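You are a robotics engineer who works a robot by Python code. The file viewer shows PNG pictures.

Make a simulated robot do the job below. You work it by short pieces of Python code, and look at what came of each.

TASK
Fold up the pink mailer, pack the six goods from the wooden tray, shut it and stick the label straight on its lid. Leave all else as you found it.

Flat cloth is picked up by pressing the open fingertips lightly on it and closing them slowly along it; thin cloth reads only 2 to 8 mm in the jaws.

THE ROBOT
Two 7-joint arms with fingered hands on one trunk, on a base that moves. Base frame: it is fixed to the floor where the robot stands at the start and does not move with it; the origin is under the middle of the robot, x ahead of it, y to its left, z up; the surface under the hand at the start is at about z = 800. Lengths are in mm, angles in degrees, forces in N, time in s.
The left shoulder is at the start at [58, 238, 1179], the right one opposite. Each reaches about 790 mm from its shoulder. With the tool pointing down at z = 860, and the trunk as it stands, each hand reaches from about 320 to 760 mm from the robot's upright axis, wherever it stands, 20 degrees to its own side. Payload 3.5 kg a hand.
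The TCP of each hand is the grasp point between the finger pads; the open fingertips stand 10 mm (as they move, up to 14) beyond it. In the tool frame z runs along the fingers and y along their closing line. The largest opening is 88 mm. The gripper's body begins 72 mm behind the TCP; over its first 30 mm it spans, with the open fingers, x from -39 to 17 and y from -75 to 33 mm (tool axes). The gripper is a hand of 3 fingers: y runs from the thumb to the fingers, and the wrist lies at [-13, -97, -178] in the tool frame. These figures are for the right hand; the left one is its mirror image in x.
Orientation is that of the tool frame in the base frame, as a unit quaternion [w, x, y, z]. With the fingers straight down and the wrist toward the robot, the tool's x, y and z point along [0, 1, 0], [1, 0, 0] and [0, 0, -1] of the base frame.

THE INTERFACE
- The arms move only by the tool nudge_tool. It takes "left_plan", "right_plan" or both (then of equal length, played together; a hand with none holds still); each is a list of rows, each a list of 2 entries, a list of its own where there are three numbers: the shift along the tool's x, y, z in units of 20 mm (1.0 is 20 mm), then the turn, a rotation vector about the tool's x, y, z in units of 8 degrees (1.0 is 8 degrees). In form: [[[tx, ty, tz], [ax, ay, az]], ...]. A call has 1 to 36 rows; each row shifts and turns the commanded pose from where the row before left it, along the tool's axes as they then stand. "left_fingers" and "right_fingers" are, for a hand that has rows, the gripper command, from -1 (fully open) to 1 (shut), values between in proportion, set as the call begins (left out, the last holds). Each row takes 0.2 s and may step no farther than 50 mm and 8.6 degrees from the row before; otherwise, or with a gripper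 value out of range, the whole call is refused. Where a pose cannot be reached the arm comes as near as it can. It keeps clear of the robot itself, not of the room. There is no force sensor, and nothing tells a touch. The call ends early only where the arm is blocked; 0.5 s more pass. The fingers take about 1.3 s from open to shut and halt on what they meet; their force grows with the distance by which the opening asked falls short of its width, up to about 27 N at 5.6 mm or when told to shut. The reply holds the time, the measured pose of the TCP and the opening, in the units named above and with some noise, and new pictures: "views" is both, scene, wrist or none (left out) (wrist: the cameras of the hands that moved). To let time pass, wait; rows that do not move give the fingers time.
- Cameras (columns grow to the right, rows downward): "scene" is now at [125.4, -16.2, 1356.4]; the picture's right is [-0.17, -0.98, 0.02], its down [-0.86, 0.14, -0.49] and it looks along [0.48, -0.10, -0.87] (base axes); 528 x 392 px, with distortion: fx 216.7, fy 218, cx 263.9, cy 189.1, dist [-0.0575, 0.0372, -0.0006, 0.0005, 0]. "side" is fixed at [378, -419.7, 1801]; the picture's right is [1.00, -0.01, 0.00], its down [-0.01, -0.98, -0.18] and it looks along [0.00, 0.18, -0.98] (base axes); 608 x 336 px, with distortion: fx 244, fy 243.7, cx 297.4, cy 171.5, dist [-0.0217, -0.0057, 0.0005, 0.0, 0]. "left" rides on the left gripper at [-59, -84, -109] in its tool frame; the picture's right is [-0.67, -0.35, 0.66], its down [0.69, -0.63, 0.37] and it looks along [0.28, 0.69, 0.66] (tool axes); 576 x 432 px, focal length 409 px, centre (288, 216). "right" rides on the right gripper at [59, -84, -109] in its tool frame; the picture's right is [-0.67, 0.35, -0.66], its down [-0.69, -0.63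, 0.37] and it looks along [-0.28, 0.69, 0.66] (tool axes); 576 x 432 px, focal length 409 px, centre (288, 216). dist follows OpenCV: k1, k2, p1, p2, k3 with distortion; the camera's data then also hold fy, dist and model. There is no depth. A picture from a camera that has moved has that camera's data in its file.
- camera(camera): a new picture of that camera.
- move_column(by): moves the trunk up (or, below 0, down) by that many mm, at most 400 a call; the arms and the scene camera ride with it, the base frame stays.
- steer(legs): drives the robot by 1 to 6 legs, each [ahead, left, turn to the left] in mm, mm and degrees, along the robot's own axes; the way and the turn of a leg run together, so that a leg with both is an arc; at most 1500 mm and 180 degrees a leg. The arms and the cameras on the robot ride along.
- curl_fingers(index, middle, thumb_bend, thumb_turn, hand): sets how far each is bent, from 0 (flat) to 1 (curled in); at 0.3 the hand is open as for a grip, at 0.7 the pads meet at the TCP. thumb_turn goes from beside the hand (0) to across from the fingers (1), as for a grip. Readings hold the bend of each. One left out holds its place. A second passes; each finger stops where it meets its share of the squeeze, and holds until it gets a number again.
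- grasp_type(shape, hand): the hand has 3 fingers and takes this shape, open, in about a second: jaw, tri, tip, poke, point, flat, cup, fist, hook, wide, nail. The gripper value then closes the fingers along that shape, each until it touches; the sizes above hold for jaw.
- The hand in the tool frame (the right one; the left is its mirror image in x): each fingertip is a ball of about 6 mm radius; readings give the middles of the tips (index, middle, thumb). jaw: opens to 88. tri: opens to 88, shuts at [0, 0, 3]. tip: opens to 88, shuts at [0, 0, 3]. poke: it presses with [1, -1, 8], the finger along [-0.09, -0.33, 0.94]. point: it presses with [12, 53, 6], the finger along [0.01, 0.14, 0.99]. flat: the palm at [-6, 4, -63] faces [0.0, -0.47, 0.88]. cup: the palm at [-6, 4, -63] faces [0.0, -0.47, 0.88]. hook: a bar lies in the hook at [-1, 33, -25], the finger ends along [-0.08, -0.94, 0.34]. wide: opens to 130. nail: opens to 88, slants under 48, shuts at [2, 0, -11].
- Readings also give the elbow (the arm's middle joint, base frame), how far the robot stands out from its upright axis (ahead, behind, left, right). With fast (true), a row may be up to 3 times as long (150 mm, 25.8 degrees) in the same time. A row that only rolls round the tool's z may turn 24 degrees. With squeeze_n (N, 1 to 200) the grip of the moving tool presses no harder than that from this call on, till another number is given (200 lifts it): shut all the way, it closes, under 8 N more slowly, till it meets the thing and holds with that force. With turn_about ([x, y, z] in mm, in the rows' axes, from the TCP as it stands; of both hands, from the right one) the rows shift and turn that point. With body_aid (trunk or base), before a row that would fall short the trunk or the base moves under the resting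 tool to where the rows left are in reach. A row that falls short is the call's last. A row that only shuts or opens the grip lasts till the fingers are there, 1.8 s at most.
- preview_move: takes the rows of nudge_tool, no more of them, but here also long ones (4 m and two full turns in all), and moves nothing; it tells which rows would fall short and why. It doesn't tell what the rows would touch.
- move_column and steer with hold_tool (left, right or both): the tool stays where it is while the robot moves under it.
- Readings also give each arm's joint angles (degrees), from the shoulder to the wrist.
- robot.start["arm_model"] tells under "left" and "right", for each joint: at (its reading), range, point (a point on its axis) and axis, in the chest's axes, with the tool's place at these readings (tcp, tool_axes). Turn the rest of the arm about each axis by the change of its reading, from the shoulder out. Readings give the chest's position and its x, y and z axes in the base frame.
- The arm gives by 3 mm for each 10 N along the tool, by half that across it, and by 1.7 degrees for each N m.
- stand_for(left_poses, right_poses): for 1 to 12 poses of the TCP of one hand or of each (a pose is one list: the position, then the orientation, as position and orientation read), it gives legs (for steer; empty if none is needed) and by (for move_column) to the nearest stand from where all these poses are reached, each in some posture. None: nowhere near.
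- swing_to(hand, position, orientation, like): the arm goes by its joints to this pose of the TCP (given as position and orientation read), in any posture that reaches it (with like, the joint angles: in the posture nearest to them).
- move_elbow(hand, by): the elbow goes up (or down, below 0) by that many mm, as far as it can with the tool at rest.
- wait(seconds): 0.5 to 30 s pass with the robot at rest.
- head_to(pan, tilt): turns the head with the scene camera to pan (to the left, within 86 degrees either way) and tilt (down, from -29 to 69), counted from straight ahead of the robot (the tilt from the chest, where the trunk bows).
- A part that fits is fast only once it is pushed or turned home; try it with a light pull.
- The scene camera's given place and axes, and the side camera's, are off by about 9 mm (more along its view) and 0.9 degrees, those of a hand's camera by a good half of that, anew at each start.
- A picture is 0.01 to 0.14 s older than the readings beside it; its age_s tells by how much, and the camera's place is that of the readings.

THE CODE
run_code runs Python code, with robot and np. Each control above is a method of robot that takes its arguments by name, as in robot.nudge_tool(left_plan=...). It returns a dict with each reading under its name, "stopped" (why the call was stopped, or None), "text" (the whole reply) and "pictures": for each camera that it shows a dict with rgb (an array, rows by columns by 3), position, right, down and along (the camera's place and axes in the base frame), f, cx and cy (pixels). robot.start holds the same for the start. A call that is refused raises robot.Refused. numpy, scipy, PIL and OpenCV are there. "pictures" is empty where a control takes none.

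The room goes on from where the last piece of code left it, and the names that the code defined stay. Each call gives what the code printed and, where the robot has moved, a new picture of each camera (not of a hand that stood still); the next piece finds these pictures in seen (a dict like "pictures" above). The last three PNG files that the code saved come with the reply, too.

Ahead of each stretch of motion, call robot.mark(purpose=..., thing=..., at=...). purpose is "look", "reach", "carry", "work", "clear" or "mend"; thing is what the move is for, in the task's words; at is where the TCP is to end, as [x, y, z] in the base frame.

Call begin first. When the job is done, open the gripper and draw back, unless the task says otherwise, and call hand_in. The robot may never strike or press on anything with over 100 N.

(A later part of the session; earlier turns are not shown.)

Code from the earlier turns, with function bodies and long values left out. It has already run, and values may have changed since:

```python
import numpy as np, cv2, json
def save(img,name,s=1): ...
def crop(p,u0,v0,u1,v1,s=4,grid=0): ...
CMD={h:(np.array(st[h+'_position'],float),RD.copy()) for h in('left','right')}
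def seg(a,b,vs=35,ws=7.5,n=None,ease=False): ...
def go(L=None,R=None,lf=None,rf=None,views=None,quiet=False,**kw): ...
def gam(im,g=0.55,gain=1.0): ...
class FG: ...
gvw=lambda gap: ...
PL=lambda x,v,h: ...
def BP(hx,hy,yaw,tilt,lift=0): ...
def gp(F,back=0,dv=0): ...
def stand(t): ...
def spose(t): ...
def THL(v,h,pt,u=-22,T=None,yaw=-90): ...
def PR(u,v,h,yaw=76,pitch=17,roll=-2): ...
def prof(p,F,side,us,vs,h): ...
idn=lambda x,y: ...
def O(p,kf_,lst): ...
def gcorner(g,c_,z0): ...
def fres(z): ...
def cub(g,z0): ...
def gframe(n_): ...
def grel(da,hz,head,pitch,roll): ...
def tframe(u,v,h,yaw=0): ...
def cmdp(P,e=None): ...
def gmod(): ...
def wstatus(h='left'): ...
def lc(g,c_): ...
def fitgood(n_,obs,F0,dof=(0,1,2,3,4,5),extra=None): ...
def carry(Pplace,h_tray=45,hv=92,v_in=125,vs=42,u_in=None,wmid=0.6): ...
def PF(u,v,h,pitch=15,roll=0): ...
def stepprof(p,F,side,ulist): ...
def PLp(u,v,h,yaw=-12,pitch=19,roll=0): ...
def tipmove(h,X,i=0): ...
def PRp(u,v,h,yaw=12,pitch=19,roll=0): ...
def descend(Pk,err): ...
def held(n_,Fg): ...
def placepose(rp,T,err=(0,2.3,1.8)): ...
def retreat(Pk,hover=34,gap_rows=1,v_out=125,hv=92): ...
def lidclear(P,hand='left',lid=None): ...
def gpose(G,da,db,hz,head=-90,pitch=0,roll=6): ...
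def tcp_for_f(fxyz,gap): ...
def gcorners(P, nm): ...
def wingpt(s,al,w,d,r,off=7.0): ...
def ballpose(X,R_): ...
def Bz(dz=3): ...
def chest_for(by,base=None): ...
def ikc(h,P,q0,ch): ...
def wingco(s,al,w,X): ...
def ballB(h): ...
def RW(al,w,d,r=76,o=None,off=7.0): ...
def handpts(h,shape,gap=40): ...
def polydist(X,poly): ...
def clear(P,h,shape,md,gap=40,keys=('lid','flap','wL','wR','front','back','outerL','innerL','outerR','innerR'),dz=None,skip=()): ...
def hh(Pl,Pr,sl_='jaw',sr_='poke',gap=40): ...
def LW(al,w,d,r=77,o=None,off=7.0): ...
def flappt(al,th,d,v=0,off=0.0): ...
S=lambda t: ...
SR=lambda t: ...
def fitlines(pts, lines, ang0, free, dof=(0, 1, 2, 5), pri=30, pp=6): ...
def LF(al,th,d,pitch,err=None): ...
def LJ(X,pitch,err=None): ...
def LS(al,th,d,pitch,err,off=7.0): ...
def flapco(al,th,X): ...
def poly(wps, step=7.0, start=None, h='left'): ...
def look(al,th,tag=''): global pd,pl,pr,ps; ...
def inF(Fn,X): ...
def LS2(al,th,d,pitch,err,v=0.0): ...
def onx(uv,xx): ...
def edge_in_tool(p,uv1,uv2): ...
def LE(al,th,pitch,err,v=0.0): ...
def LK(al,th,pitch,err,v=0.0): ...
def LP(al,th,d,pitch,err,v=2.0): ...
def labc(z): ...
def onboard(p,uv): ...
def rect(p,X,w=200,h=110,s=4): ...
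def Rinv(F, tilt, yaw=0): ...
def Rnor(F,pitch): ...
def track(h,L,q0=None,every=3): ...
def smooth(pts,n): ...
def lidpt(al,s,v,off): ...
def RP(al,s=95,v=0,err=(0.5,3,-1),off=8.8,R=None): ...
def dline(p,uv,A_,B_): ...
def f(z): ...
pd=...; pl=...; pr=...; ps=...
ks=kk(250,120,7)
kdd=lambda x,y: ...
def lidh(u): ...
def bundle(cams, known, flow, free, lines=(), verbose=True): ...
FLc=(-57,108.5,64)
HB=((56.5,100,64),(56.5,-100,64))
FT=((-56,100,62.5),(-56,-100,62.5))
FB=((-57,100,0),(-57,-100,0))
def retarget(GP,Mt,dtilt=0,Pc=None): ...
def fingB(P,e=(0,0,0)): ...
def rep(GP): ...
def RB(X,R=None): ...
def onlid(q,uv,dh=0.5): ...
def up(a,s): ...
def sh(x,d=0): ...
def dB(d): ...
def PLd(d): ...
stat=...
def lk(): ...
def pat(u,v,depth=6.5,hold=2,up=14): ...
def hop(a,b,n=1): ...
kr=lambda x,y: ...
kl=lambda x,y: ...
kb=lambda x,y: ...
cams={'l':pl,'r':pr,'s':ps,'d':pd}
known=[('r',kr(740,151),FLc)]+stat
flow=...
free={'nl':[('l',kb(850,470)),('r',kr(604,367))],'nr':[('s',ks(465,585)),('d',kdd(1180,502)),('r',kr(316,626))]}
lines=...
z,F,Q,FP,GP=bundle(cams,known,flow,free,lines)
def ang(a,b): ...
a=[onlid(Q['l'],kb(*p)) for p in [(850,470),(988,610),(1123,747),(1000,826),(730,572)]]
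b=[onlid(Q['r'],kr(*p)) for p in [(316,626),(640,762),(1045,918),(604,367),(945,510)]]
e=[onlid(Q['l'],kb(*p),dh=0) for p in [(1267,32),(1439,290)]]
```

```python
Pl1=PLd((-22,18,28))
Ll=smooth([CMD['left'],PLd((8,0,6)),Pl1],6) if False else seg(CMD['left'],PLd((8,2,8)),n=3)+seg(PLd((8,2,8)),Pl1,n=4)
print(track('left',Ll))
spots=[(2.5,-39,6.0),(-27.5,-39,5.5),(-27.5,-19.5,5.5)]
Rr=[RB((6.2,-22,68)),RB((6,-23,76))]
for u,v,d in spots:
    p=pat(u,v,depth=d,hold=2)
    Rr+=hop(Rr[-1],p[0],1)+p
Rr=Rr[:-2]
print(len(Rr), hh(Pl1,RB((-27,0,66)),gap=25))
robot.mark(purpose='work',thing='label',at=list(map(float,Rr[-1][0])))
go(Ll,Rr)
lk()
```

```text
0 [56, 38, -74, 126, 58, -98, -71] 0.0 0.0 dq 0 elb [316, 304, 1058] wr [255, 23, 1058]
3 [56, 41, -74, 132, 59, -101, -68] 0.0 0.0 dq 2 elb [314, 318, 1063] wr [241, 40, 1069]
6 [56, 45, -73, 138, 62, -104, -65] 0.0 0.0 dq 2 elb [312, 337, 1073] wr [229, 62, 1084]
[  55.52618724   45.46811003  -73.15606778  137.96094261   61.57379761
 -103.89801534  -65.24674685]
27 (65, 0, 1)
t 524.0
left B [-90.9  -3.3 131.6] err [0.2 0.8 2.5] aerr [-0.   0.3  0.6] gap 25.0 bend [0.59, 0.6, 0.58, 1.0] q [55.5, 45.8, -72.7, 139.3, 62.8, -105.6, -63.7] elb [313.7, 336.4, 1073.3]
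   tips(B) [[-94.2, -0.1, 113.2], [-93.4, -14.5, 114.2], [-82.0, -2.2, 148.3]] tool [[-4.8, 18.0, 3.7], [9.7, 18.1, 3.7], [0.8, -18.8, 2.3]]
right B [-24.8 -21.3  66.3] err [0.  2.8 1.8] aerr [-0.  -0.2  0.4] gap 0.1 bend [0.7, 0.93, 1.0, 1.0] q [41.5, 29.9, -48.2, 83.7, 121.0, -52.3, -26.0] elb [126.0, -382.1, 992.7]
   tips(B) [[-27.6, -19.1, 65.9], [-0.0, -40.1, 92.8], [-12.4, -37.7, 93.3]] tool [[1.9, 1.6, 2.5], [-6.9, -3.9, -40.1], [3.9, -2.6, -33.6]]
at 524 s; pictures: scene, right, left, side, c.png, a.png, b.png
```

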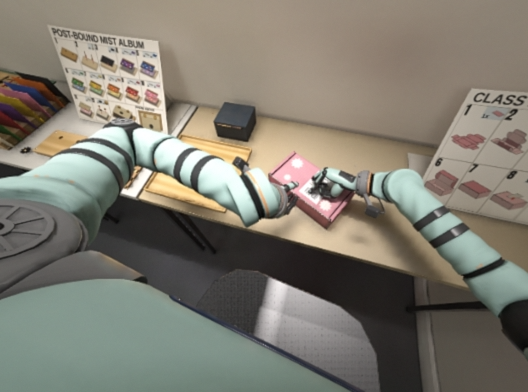

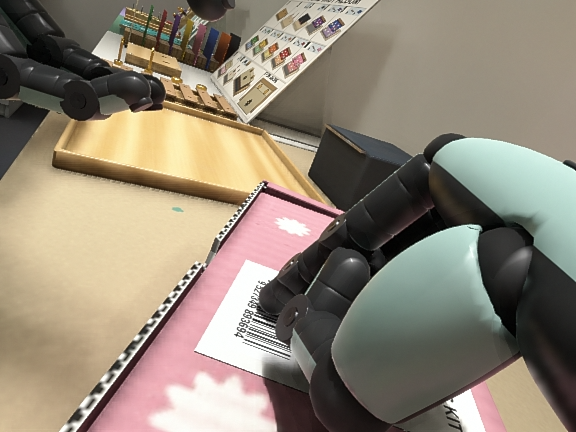

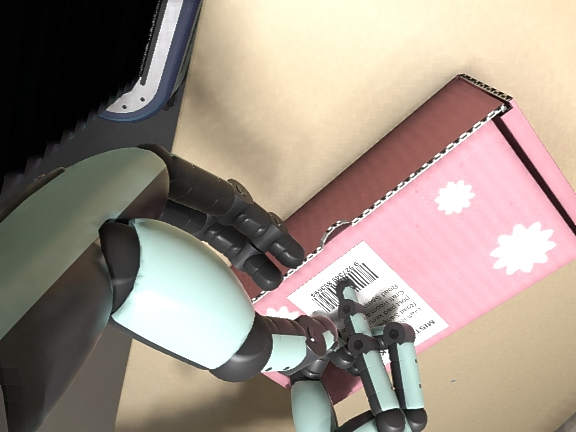

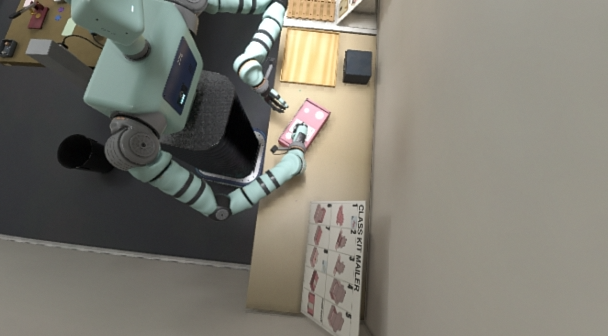

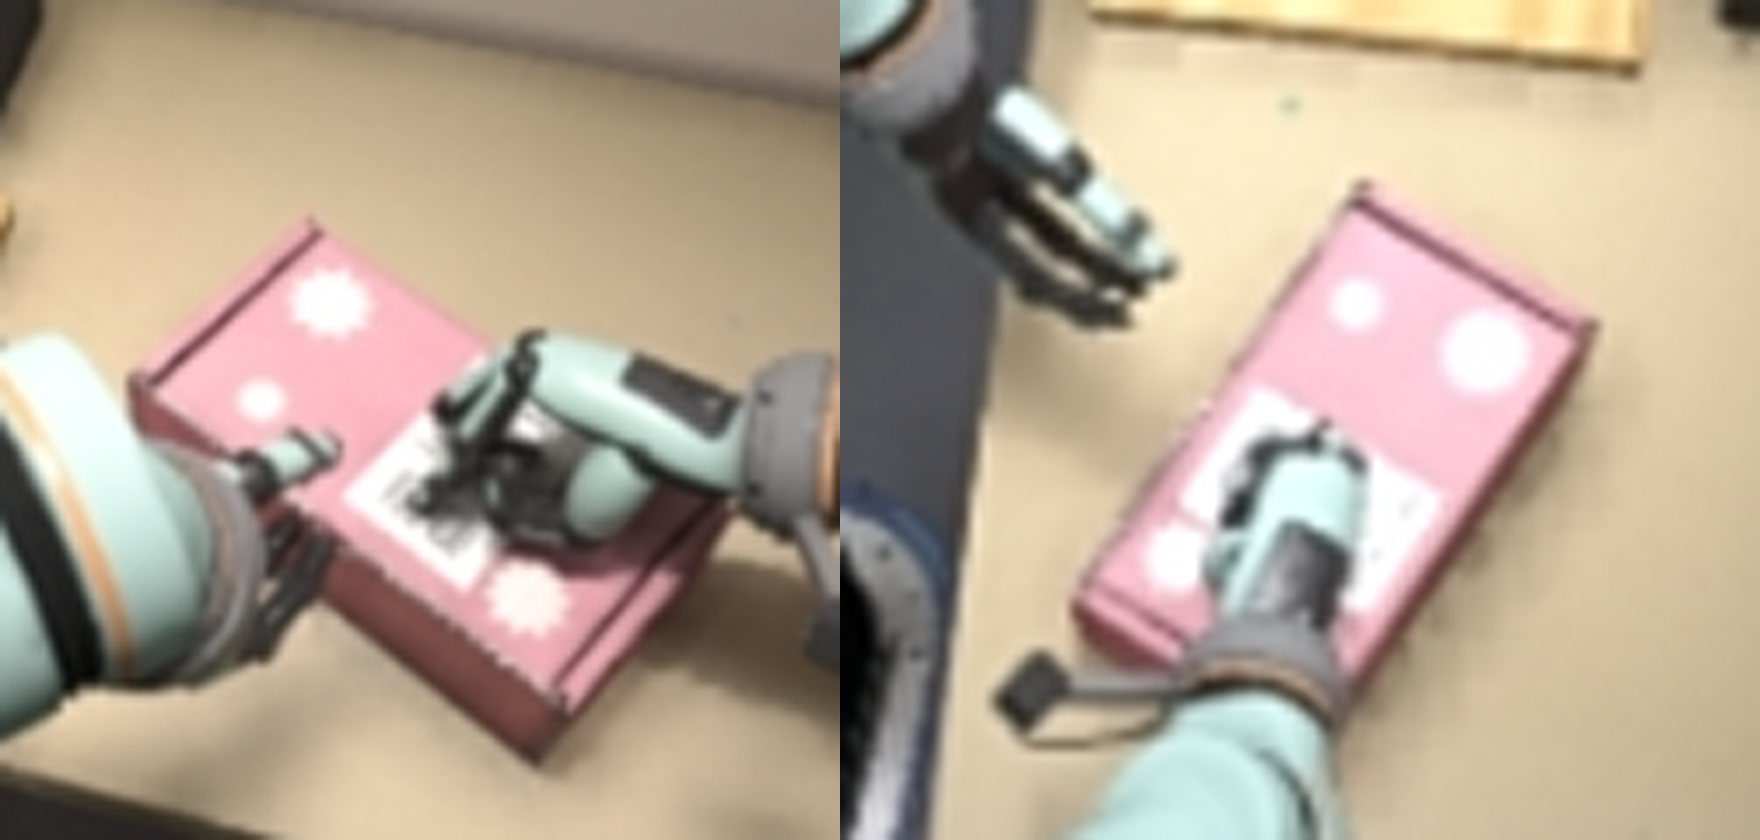

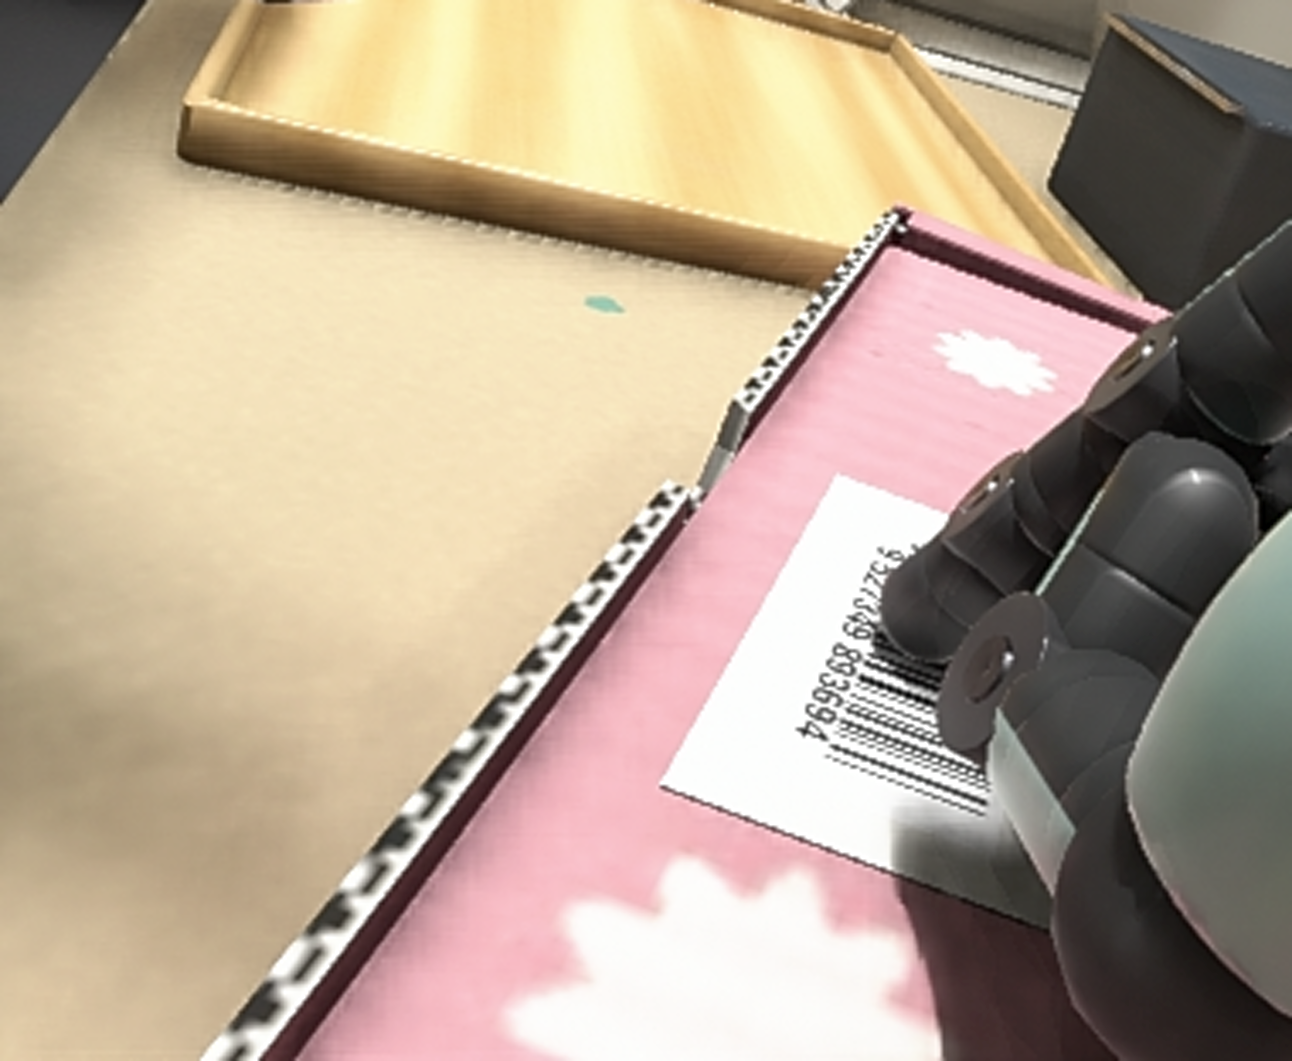

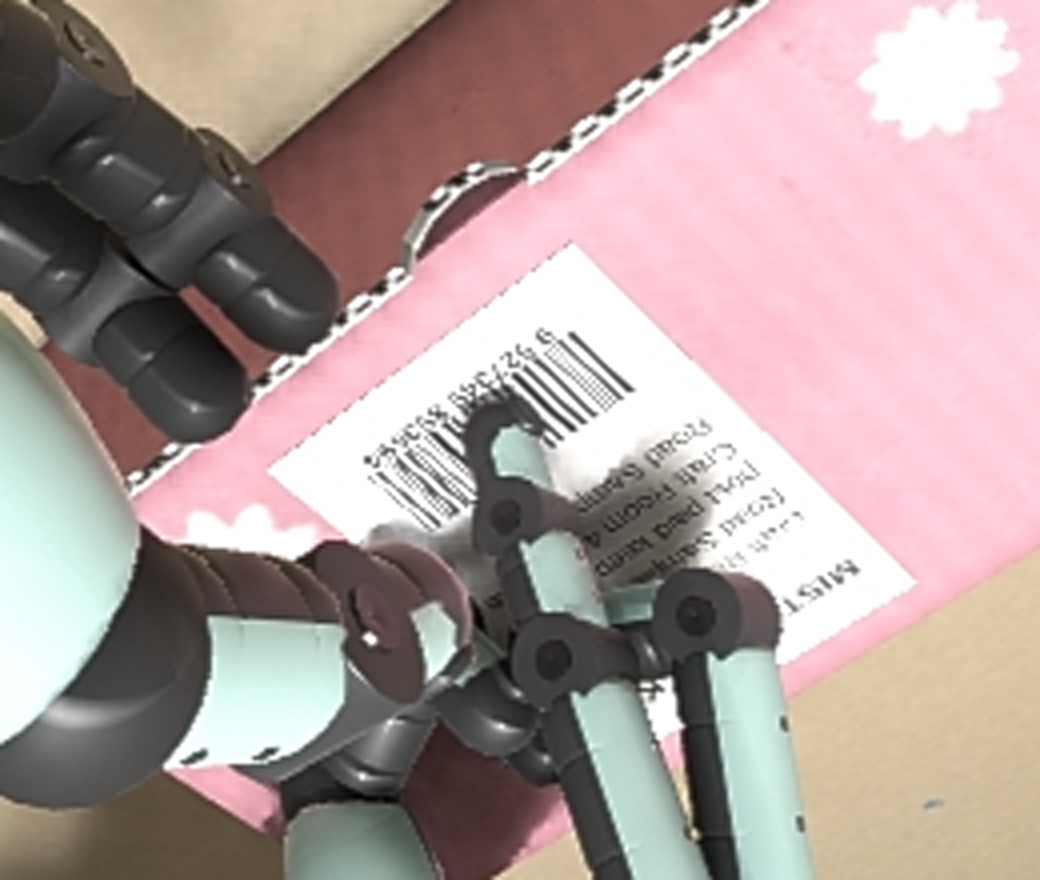

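```python
pl_a=pl
spots=[(-27.5,0,7.5),(2.5,0,7.0)]
Rr=[RB((-26.3,-20.5,66)),RB((-26.3,-19,73))]
for u,v,d in spots:
    p=pat(u,v,depth=d,hold=2,up=13)
    Rr+=hop(Rr[-1],p[0],1)+p
robot.mark(purpose='work',thing='label',at=list(map(float,Rr[-1][0])))
go(None,Rr)
lk()
```

```text
t 528.6
right B [ 5.4 -1.1 74.1] err [ 0.3  3.5 -2.9] aerr [-0.4 -0.3  0.3] gap 0.1 bend [0.71, 0.93, 1.0, 1.0] q [46.1, 26.2, -46.3, 74.9, 123.9, -56.7, -26.9] elb [156.6, -365.1, 1001.1]
   tips(B) [[2.5, 0.3, 73.0], [30.2, -19.7, 100.8], [17.8, -17.3, 101.2]] tool [[1.9, 0.6, 2.8], [-6.9, -3.9, -40.1], [3.9, -2.6, -33.6]]
at 529 s; pictures: scene, right, side, c.png, a.png, b.png
```

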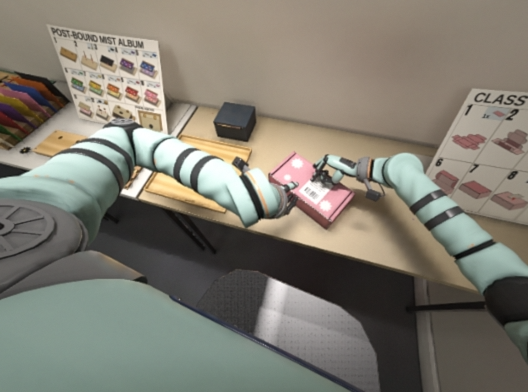

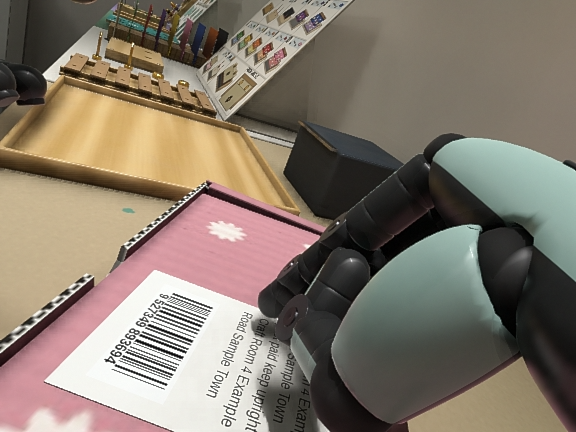

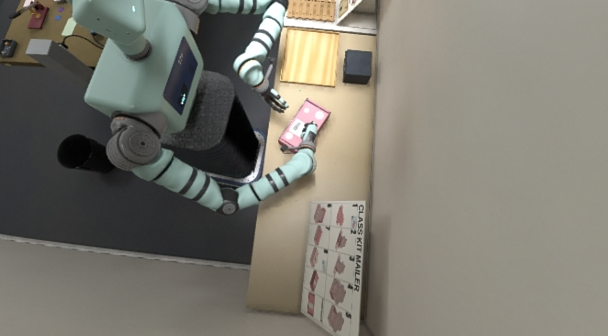

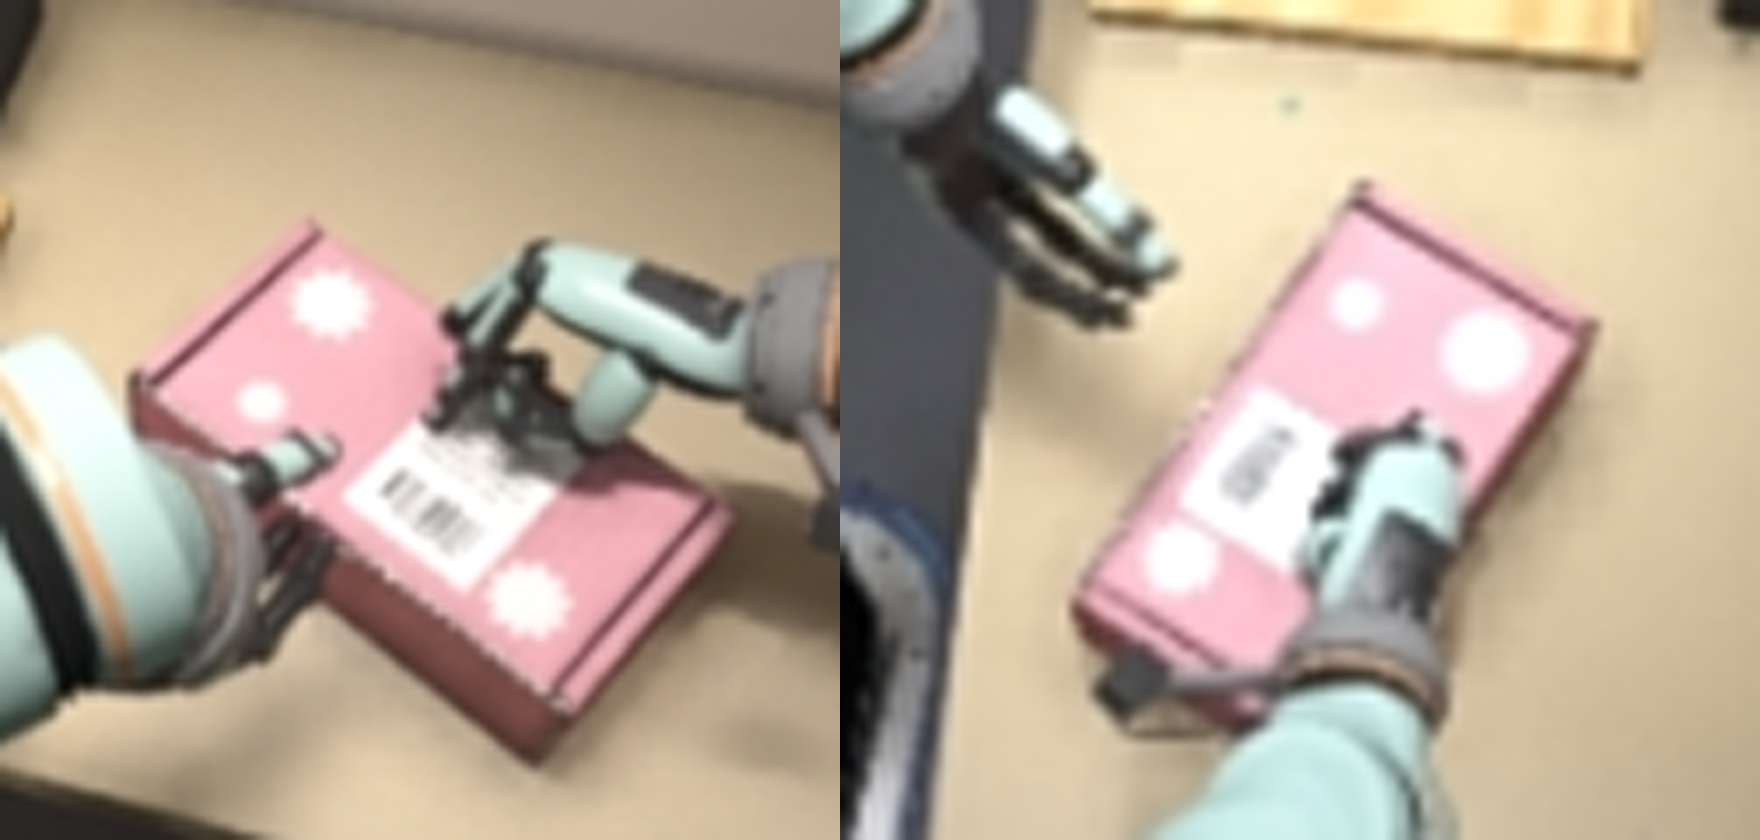

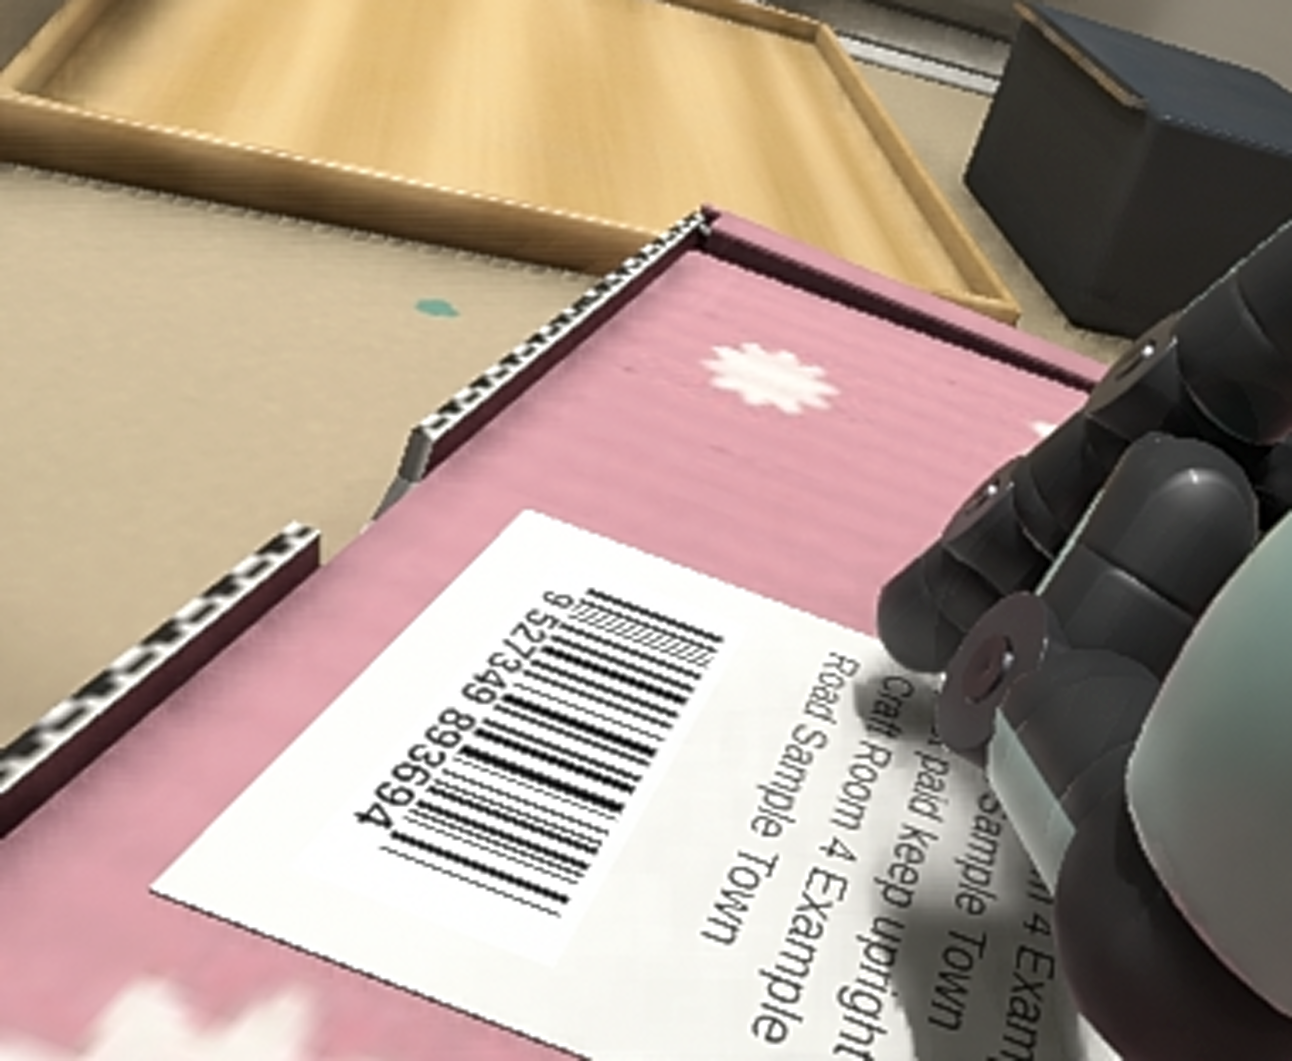

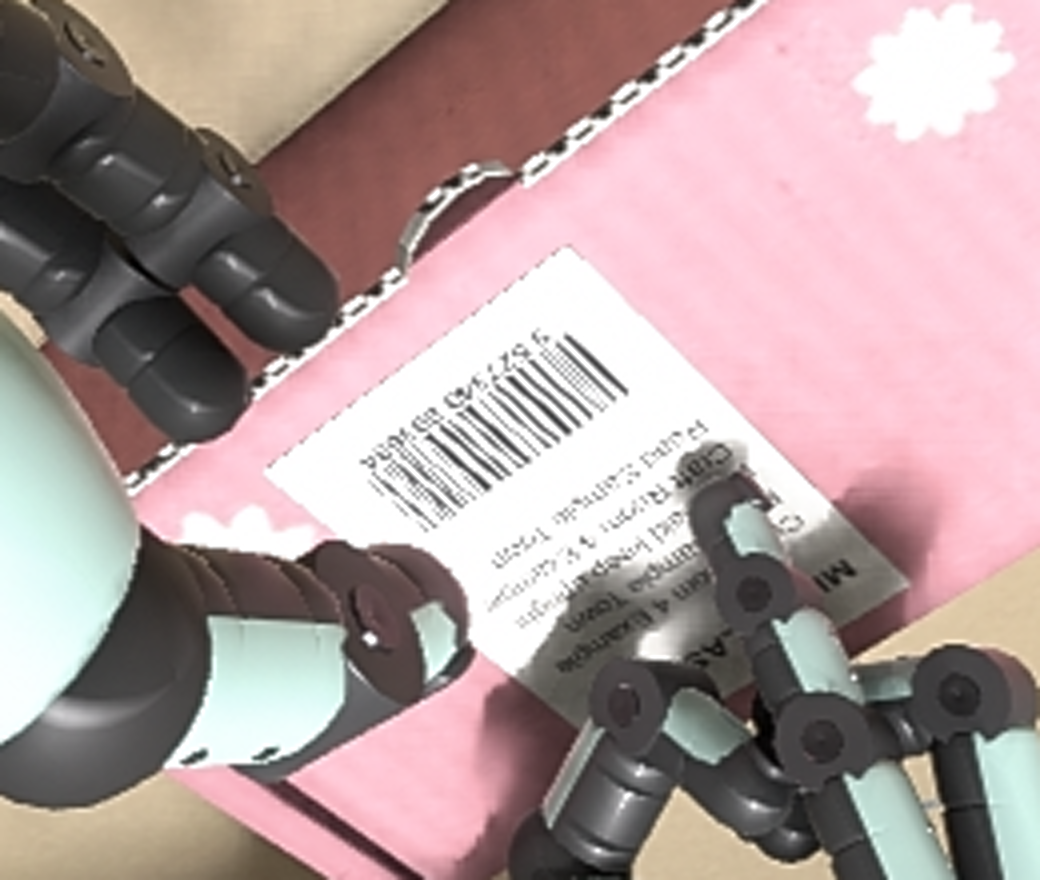

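```python
pl_b=pl; pr_b=pr
Rr=[RB((3.7,-3,71)),RB((3.7,-4,67))]+seg(RB((3.7,-4,67)),RB((3.7,-18,67)),n=5)
robot.mark(purpose='work',thing='label',at=list(map(float,Rr[-1][0])))
go(None,Rr)
lk()
```

```text
t 530.4
right B [  4.8 -16.1  68.5] err [-0.3  5.5 -0.8] aerr [-0.3 -0.3  0.3] gap 0.1 bend [0.71, 0.93, 1.0, 1.0] q [43.9, 27.9, -45.5, 76.6, 124.5, -57.4, -27.9] elb [142.5, -373.6, 999.8]
   tips(B) [[1.9, -14.7, 67.4], [29.6, -34.8, 95.1], [17.1, -32.4, 95.6]] tool [[1.9, 0.6, 2.8], [-6.9, -3.9, -40.1], [3.9, -2.6, -33.6]]
at 530 s; pictures: scene, right, side, c.png, a.png, b.png
```

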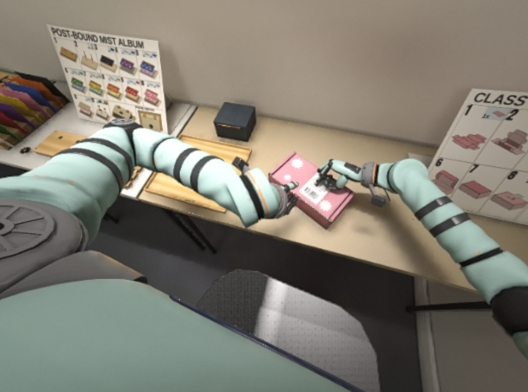

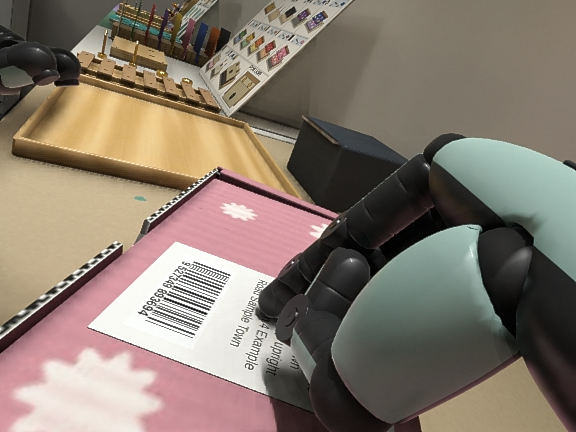

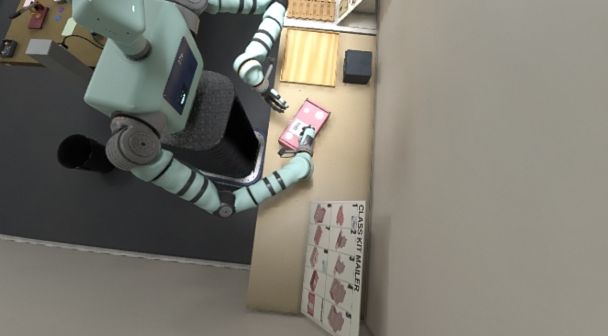

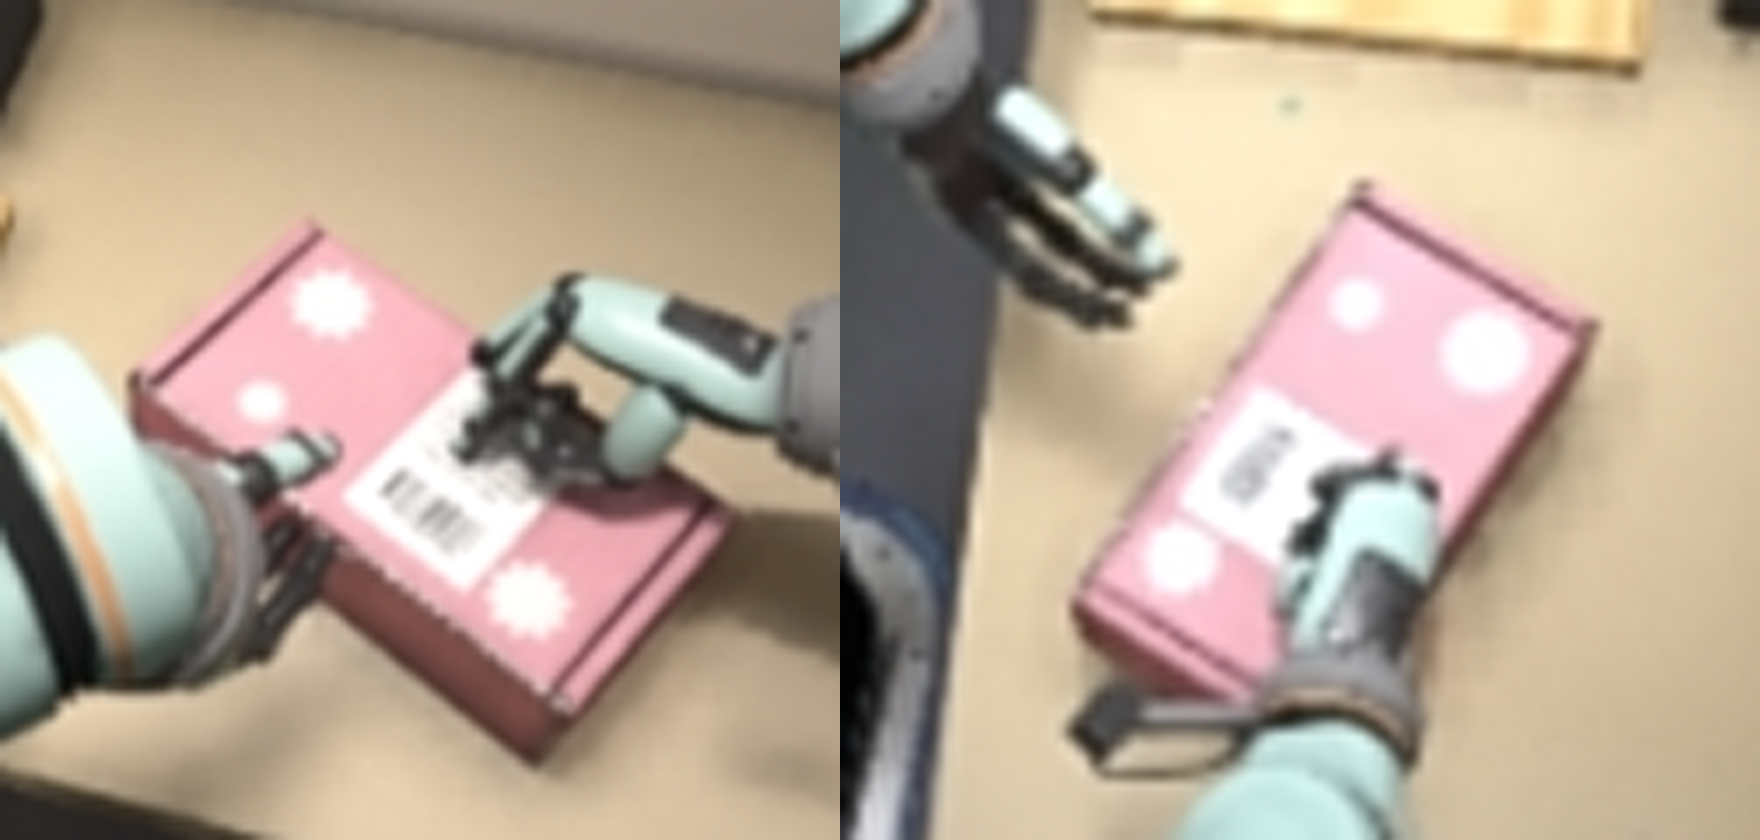

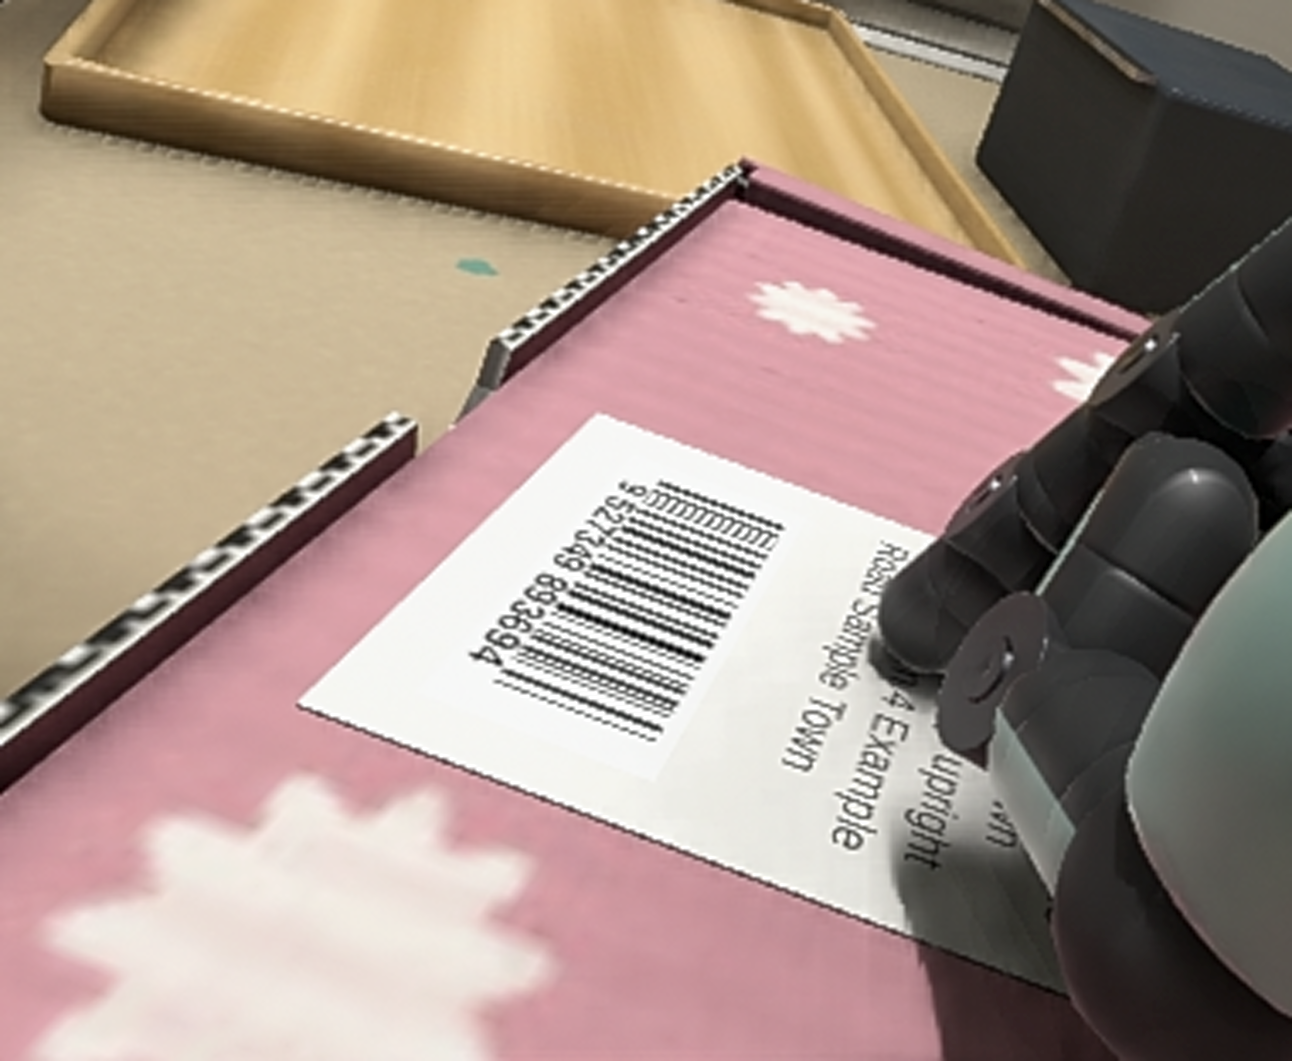

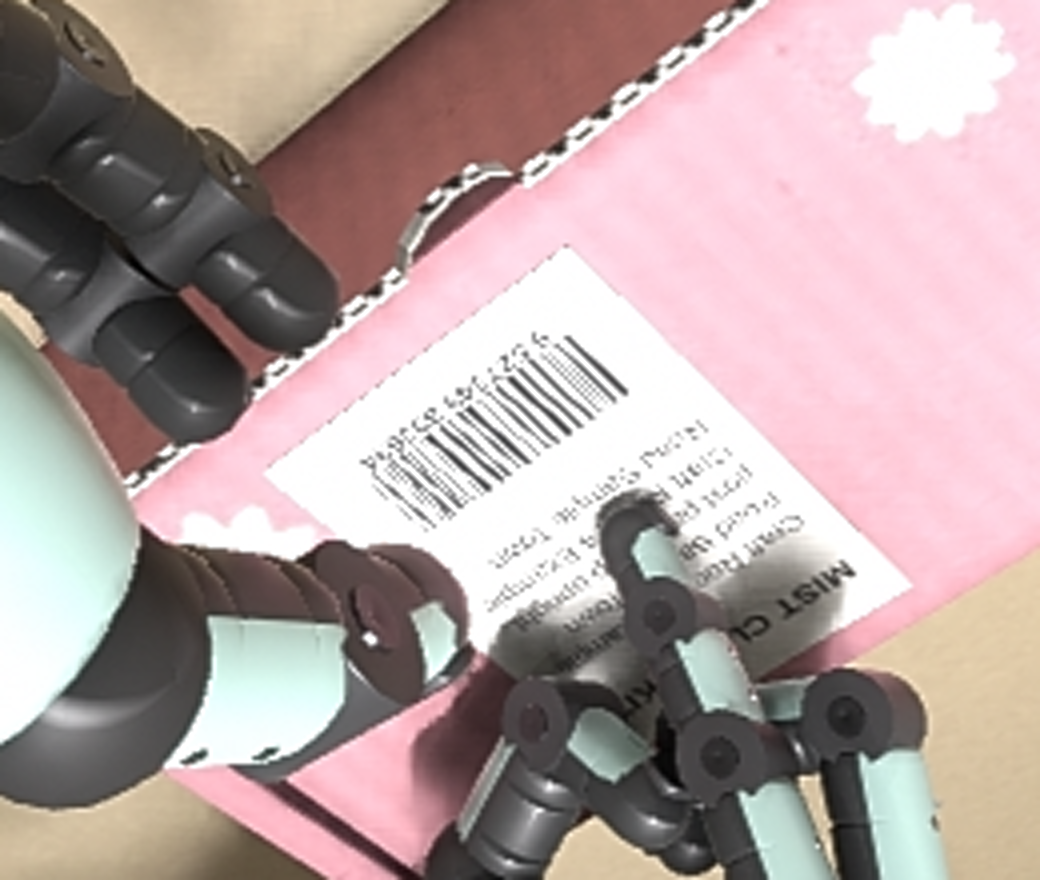

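```python
pl_c=pl
Rr=[RB((3.7,-19,64.2))]+seg(RB((3.7,-19,64.2)),RB((3.7,-37,64.2)),n=6)
robot.mark(purpose='work',thing='label',at=list(map(float,Rr[-1][0])))
go(None,Rr)
lk()
```

```text
t 532.3
right B [  4.  -34.9  68.5] err [-1.1  5.7  2. ] aerr [ 0.1 -0.3  0.2] gap 0.1 bend [0.67, 0.93, 1.0, 1.0] q [42.4, 31.2, -45.9, 79.6, 126.5, -56.9, -29.1] elb [133.4, -388.1, 997.5]
   tips(B) [[2.2, -28.5, 68.2], [28.8, -53.8, 95.0], [16.3, -51.3, 95.5]] tool [[0.6, 5.5, 3.7], [-6.9, -3.9, -40.1], [3.9, -2.6, -33.6]]
at 532 s; pictures: scene, right, side, c.png, a.png, b.png
```

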